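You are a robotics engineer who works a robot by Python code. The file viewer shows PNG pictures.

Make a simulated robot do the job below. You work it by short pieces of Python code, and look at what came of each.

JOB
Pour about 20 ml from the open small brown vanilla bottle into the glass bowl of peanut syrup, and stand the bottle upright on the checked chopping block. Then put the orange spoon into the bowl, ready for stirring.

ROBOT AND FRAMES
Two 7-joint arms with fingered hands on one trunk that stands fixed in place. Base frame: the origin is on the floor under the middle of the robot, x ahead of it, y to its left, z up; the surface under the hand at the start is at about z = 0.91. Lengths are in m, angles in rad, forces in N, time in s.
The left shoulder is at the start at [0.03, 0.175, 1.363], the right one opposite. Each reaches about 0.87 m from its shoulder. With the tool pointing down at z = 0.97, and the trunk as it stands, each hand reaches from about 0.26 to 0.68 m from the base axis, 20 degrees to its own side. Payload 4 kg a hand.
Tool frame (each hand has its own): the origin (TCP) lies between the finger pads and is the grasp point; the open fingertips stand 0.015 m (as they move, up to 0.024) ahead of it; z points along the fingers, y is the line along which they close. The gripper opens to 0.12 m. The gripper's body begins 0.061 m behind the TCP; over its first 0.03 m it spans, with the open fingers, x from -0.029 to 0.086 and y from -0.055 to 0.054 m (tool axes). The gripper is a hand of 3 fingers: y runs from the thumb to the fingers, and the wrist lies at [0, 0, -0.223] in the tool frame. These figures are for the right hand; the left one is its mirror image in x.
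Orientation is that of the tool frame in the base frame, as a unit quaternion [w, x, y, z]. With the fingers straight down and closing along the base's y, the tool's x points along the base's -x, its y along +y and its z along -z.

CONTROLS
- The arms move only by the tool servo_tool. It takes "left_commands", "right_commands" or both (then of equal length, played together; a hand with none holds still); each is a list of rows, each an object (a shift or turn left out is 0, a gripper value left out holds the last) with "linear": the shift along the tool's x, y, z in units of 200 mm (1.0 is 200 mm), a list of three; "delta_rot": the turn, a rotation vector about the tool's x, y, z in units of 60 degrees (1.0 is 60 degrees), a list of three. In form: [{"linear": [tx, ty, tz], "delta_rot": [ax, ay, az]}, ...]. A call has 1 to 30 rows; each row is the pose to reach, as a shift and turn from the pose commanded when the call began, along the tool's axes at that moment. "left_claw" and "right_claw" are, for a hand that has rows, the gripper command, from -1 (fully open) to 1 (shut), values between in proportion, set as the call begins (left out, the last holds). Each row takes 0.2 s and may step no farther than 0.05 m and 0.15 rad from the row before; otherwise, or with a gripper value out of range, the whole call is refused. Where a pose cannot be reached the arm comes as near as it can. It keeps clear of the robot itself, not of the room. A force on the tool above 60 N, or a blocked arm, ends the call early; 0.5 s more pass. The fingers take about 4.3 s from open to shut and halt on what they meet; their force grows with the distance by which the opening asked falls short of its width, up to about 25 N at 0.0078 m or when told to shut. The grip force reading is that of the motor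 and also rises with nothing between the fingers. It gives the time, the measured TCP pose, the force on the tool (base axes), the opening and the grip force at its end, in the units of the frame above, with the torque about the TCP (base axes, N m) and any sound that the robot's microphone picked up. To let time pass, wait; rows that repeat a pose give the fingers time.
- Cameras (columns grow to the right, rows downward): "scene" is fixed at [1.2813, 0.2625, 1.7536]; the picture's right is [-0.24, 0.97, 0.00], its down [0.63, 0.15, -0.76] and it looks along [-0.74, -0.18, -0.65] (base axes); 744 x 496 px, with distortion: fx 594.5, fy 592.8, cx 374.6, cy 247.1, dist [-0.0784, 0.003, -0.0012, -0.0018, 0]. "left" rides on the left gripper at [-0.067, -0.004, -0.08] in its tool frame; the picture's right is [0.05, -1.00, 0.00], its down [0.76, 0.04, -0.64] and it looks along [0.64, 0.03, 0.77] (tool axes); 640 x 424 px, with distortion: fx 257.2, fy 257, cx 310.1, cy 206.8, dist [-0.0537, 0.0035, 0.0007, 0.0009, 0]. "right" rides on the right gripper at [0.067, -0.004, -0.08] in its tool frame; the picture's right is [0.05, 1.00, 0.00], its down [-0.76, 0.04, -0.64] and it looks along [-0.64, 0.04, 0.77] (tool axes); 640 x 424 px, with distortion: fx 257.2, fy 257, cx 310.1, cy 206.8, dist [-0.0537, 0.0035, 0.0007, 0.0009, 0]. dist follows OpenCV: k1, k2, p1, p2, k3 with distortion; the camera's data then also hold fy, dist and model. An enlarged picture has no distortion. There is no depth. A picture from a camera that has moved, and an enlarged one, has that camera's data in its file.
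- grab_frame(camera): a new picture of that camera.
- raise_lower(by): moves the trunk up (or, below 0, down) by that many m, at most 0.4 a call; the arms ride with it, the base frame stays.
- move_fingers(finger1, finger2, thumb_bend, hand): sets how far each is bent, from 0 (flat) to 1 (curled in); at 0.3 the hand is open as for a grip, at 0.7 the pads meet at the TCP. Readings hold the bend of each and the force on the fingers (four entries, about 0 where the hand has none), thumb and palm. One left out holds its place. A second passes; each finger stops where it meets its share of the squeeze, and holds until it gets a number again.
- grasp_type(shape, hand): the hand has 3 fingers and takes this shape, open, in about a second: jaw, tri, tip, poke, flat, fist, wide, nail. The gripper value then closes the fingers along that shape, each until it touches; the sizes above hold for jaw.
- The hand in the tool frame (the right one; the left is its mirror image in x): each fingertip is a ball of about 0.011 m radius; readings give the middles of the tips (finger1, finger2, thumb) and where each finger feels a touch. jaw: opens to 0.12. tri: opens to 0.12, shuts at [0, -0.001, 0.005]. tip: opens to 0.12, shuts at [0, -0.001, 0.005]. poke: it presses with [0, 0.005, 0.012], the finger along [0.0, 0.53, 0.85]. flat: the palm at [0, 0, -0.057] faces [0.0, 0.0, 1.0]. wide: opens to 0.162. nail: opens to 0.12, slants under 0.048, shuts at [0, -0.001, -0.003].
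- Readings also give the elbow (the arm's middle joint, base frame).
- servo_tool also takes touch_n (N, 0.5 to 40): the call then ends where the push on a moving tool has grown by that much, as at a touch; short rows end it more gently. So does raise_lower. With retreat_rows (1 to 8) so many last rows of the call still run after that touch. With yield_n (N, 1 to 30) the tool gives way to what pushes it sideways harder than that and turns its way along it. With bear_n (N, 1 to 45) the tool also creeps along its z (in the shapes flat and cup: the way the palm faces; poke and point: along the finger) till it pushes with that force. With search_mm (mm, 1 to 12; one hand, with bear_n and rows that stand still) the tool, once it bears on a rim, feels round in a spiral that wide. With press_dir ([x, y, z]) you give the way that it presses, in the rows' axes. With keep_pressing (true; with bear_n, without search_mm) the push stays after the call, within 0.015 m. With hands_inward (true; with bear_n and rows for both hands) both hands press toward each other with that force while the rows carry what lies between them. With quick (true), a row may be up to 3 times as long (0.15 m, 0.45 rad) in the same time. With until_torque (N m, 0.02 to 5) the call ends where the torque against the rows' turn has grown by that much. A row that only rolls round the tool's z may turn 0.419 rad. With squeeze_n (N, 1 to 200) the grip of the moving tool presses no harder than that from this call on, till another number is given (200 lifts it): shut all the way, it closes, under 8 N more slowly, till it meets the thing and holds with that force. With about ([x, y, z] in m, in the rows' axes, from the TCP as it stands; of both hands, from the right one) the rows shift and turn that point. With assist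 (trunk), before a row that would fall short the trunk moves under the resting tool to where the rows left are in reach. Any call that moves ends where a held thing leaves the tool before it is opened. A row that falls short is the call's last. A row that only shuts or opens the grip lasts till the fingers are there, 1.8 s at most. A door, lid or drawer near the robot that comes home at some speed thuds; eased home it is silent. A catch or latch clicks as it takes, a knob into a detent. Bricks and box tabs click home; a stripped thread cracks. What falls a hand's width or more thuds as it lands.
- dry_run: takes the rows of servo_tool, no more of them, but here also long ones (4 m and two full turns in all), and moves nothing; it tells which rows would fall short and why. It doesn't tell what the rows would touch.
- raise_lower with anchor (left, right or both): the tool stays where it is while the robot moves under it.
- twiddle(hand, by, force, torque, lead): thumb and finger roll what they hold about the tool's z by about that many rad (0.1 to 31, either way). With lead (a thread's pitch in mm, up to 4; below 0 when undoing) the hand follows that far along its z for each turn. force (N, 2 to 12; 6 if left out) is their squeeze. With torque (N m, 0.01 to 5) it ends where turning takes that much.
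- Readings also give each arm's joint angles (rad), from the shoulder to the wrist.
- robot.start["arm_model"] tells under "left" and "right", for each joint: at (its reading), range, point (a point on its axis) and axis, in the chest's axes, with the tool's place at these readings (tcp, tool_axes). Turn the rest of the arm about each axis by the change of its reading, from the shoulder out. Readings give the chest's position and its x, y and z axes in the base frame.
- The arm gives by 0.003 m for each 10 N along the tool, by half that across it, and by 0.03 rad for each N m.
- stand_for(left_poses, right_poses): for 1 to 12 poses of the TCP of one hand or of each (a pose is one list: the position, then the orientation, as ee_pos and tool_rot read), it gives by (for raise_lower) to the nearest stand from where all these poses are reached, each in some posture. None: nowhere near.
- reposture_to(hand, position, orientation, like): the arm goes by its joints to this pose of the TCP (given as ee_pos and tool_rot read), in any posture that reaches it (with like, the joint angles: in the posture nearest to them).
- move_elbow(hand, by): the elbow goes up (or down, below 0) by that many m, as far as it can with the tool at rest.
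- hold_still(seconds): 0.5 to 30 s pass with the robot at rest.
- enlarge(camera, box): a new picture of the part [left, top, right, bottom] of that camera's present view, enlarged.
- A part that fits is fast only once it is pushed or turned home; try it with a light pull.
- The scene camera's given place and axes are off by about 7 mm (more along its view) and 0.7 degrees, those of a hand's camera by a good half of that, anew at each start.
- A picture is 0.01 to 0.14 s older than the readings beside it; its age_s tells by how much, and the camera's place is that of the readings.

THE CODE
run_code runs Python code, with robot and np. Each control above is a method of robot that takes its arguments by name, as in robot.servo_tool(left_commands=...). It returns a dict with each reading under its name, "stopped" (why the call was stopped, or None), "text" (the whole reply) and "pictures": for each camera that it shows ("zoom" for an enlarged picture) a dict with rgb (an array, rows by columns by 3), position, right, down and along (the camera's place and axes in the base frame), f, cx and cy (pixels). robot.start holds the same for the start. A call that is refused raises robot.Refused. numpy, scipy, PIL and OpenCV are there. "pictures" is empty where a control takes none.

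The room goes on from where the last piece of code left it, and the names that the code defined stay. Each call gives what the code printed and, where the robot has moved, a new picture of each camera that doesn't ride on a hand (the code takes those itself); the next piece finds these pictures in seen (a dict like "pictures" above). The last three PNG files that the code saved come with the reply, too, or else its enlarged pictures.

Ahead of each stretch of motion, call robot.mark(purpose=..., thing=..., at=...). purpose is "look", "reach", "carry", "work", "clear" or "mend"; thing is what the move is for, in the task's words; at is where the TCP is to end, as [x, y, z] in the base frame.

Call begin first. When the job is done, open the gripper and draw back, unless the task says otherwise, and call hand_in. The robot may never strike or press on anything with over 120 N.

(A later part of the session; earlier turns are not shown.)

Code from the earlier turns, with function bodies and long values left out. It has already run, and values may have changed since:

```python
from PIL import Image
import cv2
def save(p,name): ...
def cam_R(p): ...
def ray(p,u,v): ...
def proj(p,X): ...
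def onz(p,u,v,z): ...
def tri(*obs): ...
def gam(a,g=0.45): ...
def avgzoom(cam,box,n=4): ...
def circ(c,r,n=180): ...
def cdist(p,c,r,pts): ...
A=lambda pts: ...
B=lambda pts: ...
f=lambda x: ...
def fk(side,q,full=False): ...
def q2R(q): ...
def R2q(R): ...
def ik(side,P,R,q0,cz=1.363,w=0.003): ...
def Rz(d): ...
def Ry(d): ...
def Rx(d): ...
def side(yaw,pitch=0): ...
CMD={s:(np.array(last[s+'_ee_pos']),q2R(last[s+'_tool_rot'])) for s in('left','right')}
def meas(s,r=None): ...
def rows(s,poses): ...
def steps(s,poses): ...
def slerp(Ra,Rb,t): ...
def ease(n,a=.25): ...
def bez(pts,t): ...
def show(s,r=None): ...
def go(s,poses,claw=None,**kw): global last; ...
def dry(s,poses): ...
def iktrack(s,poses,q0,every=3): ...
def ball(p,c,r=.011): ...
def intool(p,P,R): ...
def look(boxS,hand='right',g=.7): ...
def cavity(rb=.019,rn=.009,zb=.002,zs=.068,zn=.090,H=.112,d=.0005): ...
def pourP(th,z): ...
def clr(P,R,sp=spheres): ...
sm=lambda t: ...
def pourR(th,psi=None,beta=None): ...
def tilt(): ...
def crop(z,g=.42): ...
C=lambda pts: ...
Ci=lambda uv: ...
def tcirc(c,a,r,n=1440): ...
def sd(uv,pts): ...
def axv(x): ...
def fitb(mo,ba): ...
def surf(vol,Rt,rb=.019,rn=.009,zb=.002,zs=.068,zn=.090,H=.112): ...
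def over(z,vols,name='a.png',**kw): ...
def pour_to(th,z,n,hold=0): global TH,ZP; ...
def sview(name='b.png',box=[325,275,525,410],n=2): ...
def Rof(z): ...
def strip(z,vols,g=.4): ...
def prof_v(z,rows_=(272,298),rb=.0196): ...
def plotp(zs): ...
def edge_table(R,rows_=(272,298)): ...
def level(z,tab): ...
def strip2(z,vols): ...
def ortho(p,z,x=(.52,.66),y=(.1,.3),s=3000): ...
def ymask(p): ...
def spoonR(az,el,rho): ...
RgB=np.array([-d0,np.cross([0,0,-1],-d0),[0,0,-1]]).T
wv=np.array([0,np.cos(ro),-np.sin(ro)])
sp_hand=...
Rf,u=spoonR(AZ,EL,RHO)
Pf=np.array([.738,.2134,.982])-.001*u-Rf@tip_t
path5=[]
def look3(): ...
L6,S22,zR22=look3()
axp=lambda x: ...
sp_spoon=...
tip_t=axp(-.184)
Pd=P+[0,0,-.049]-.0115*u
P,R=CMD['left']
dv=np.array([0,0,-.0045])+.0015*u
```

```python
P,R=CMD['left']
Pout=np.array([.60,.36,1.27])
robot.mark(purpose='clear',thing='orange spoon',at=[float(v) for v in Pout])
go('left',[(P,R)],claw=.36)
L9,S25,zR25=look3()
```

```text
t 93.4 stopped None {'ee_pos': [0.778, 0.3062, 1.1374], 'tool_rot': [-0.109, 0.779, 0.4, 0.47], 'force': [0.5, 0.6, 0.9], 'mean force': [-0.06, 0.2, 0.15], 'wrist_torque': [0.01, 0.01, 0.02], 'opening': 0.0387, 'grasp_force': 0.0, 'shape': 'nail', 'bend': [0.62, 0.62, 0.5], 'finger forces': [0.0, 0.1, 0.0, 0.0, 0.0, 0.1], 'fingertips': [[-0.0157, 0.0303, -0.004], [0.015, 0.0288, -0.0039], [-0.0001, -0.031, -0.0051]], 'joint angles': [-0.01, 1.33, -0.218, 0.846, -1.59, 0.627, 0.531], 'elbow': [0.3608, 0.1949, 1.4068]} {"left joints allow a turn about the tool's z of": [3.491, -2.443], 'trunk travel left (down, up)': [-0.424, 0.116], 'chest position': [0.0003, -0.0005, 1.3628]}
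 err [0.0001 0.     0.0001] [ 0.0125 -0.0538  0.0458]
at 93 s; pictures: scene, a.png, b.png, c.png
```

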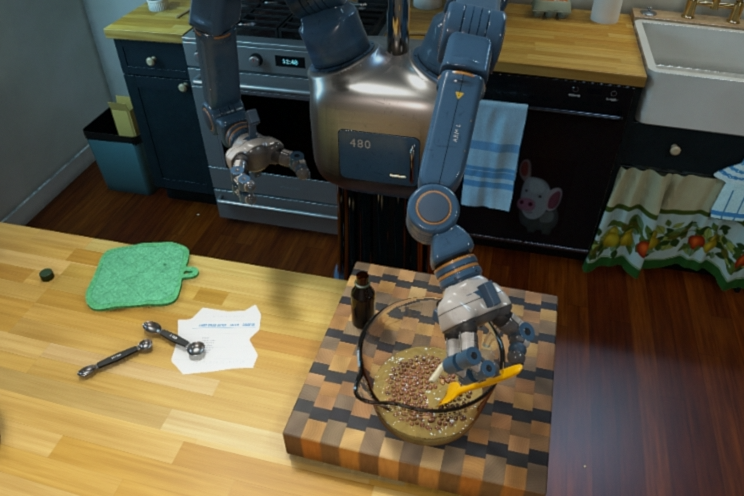

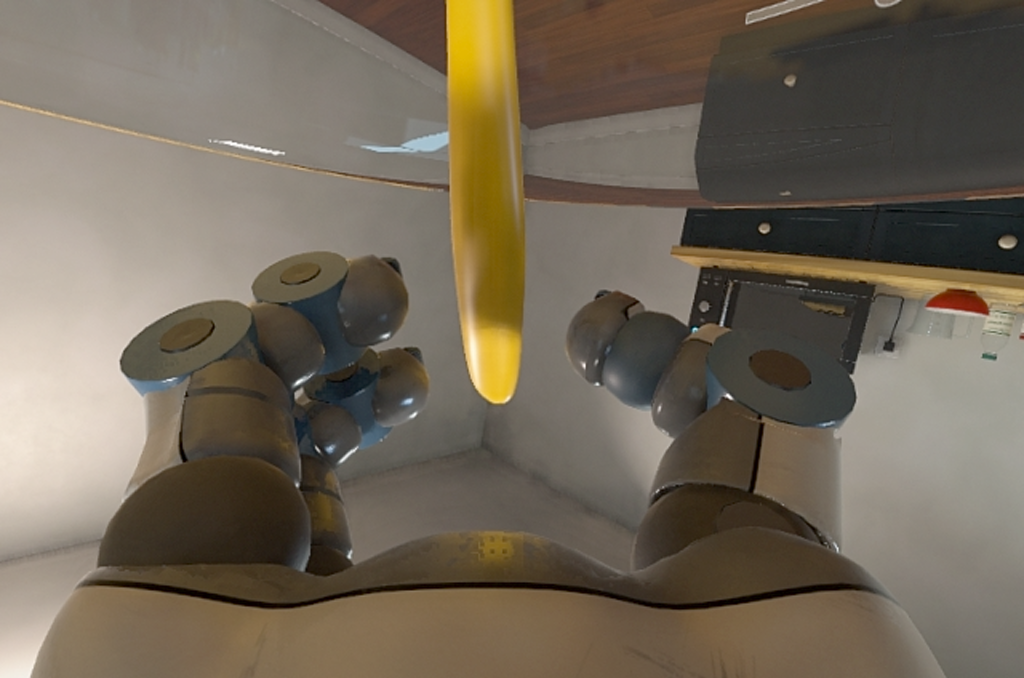

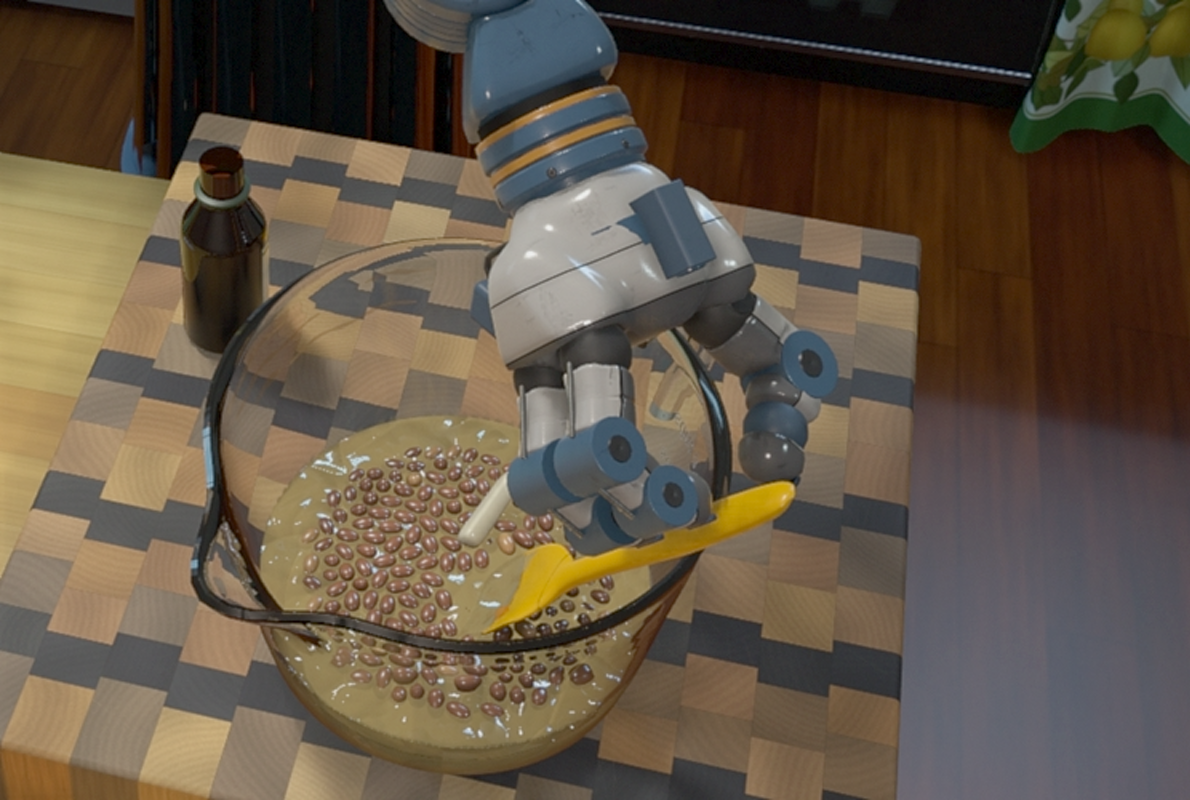

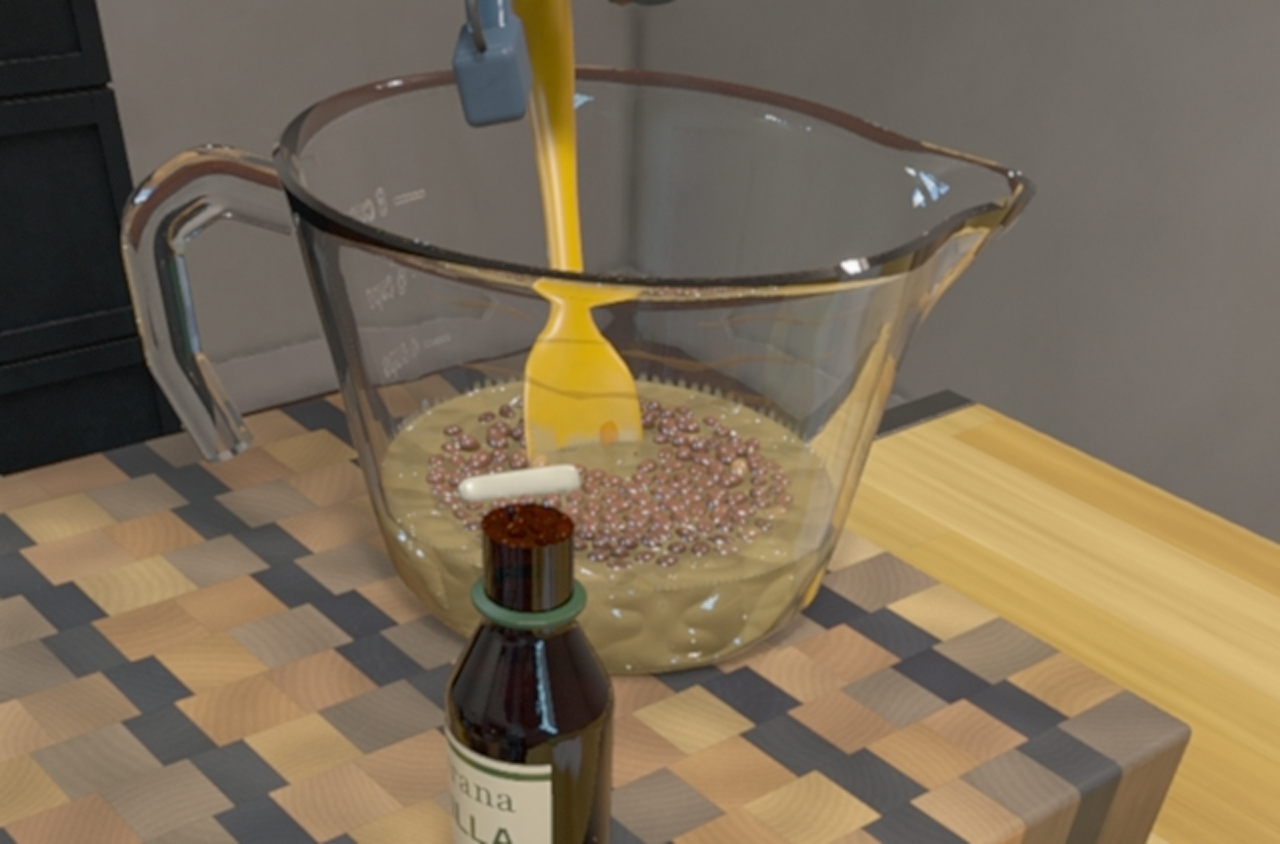

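```python
CMD['left']=meas('left');P,R=CMD['left']
Pout=np.array([.57,.35,1.29]);Rout=slerp(R,RgB,.6)
ts=ease(14,.3)
p=[(bez([P,P-.05*R[:,2]+[0,0,.035],P-.1*R[:,2]+[0,0,.1],Pout],t),slerp(R,Rout,sm((t-.25)/.75))) for t in ts]
print([float(round(clr(*x,sp_hand),3)) for x in p]);_=dry('left',p)
robot.mark(purpose='clear',thing='orange spoon',at=[float(v) for v in Pout])
go('left',p,claw=-1)
L10,S26,zR26=look3()
zall=avgzoom('scene',[0,215,340,420],1);Image.fromarray(cv2.resize(gam(zall['rgb'],.9),None,fx=1.6,fy=1.6,interpolation=cv2.INTER_CUBIC)).save('a.png')
zb3=avgzoom('scene',[270,255,580,495],2);Image.fromarray(cv2.resize(gam(zb3['rgb'],.7),None,fx=1.8,fy=1.8,interpolation=cv2.INTER_CUBIC)).save('b.png')
```

```text
[0.019, 0.025, 0.036, 0.052, 0.064, 0.086, 0.114, 0.134, 0.151, 0.163, 0.174, 0.182, 0.185, 0.187]
(np.float64(0.034079599541048194), 0.15090884592201428) every row is in reach
left fingertips at the last pose, as now bent (base frame): [[0.597, 0.329, 1.294], [0.598, 0.358, 1.305], [0.539, 0.353, 1.289]]
t 96.7 stopped None {'ee_pos': [0.5689, 0.3488, 1.2903], 'tool_rot': [-0.046, 0.74, 0.641, 0.2], 'force': [0.2, -0.4, 0.1], 'wrist_torque': [-0.01, 0.0, -0.01], 'opening': 0.1191, 'grasp_force': 0.1, 'shape': 'nail', 'bend': [0.3, 0.3, 0.28], 'finger forces': [0.1, 0.0, 0.0, 0.1, 0.0, 0.1], 'fingertips': [[-0.0147, 0.0701, 0.0051], [0.015, 0.0699, 0.0041], [-0.0002, -0.072, 0.0028]], 'joint angles': [0.126, 0.531, 0.031, 1.52, -0.862, 0.923, 0.195], 'elbow': [0.2268, 0.291, 1.6091]} {"left joints allow a turn about the tool's z of": [3.316, -4.014], 'trunk travel left (down, up)': [-0.424, 0.116], 'chest position': [0.0004, -0.0005, 1.3628]}
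 err [-0.0011 -0.0012  0.0003] [ 0.1248 -0.0603 -0.3261]
at 97 s; pictures: scene, c.png, a.png, b.png
```

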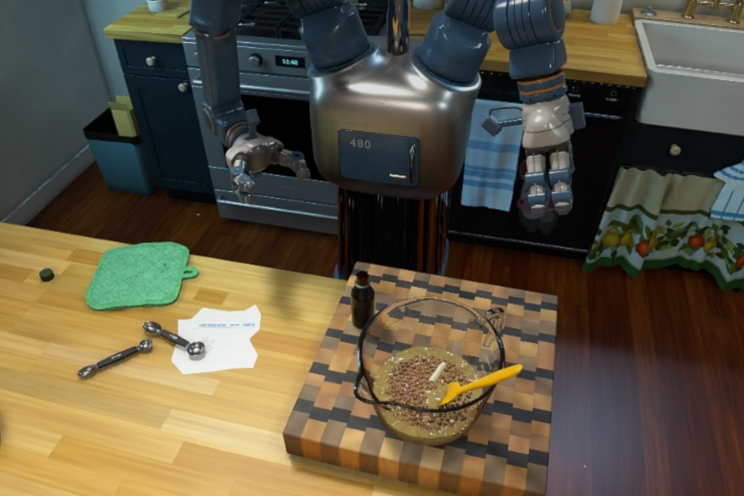

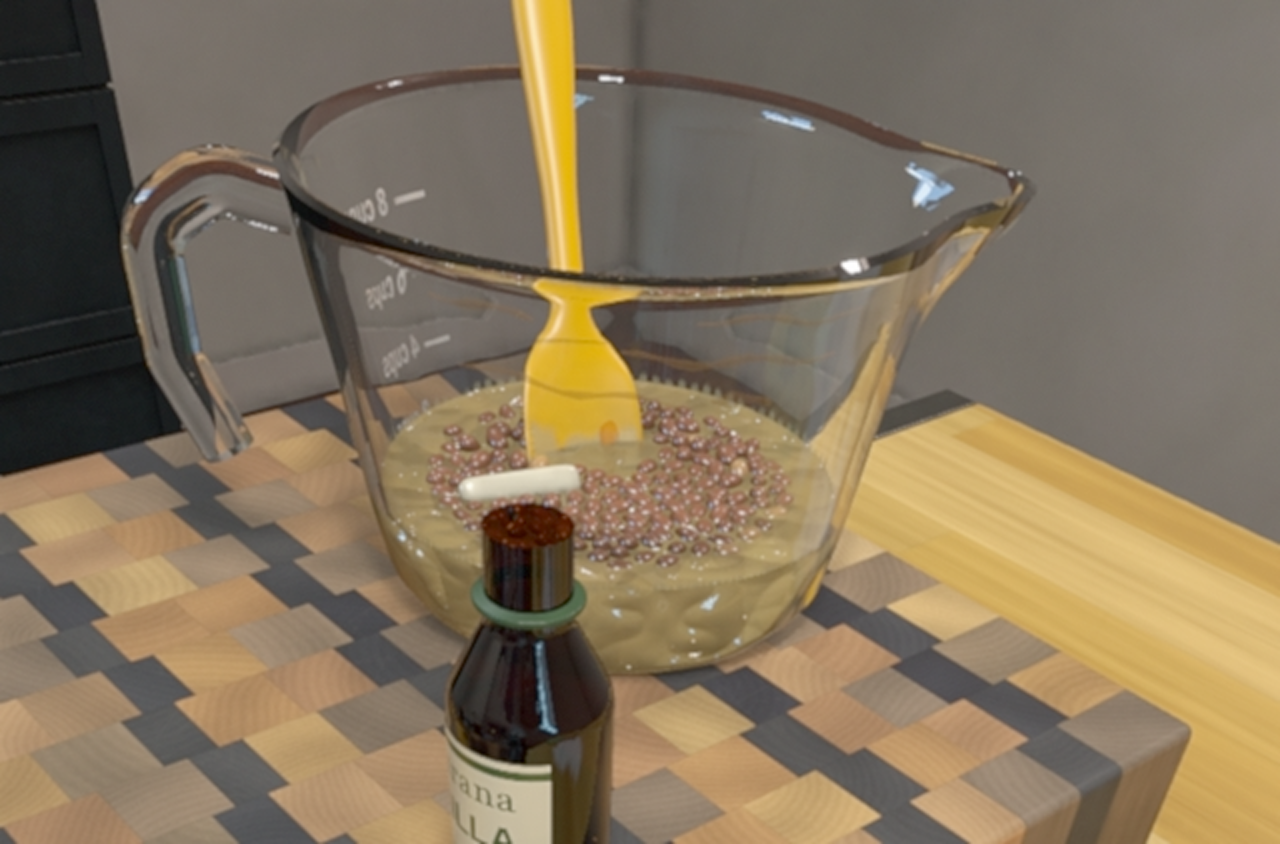

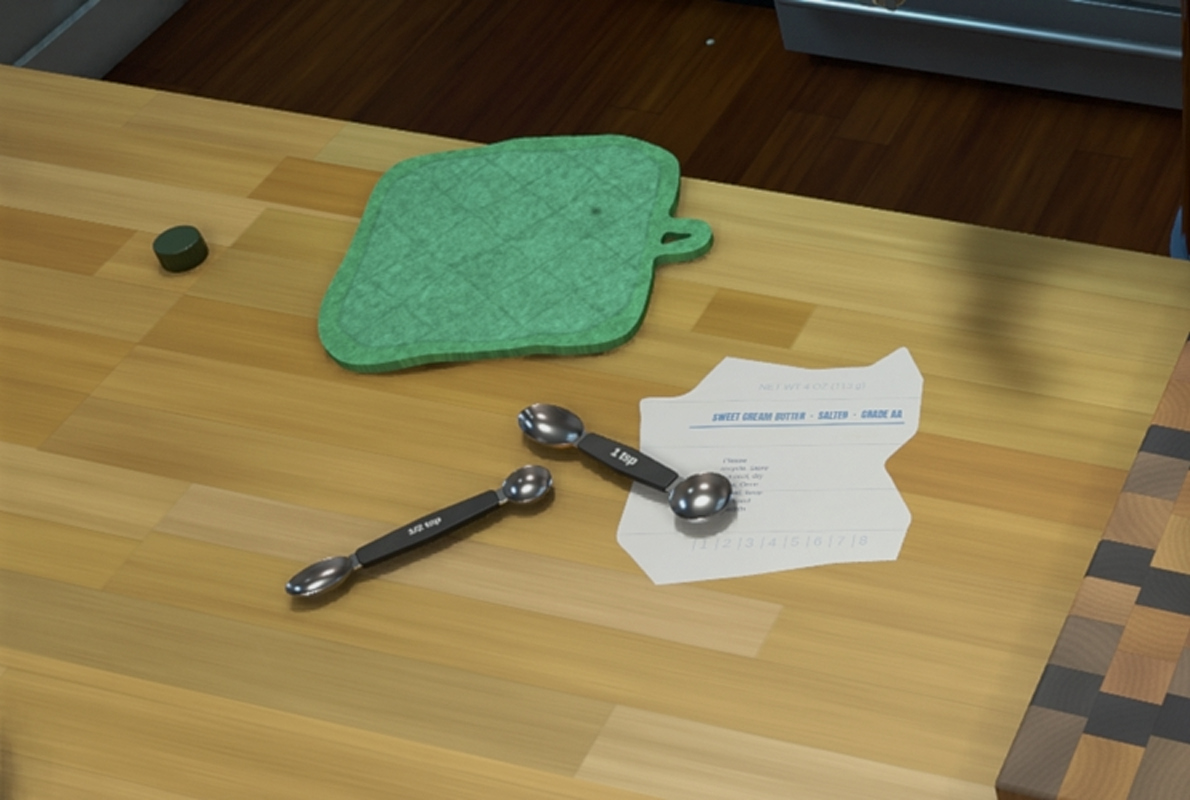

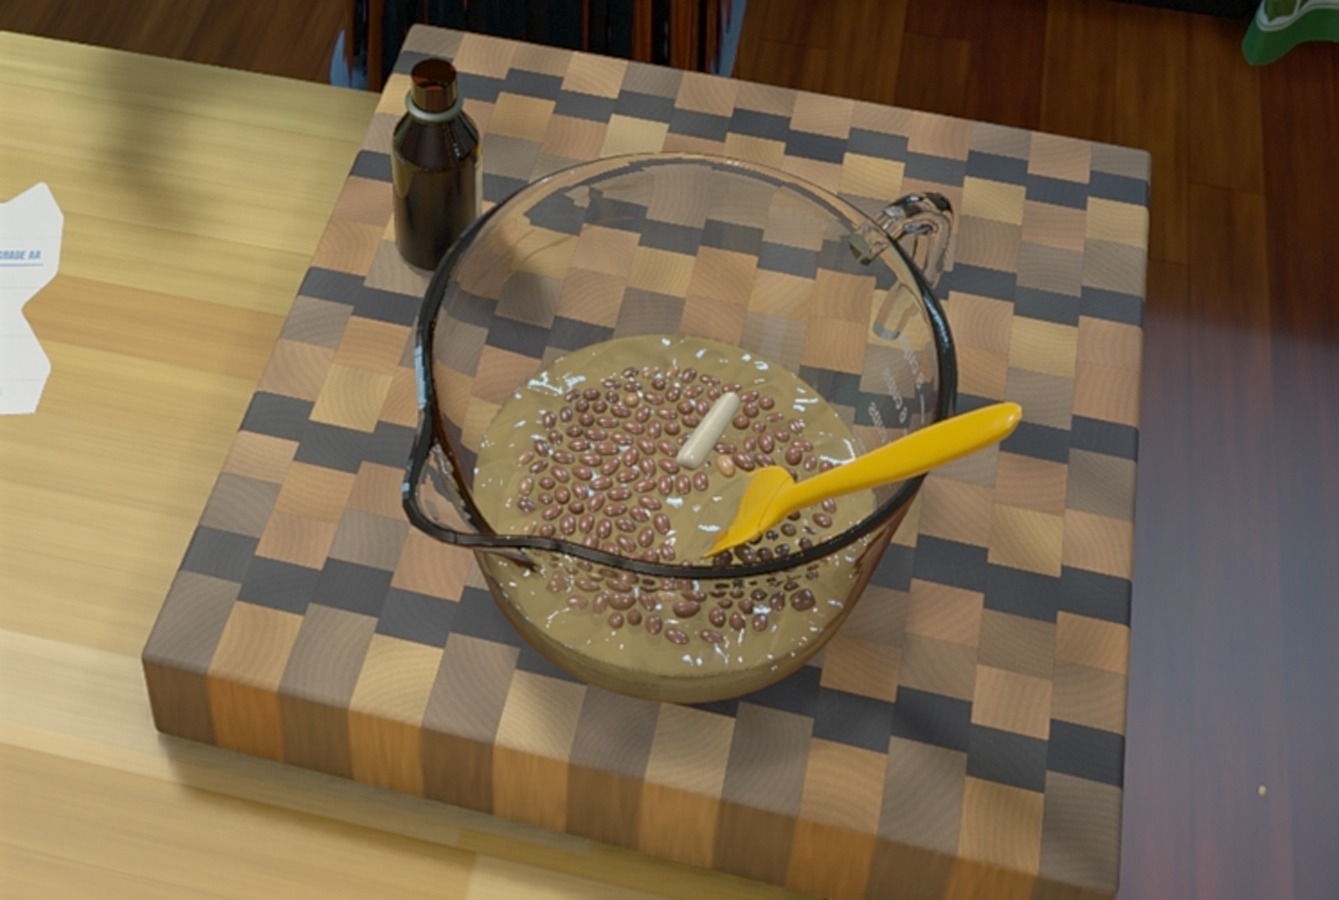

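Request:
hand_in()

```text
Handed in.
```

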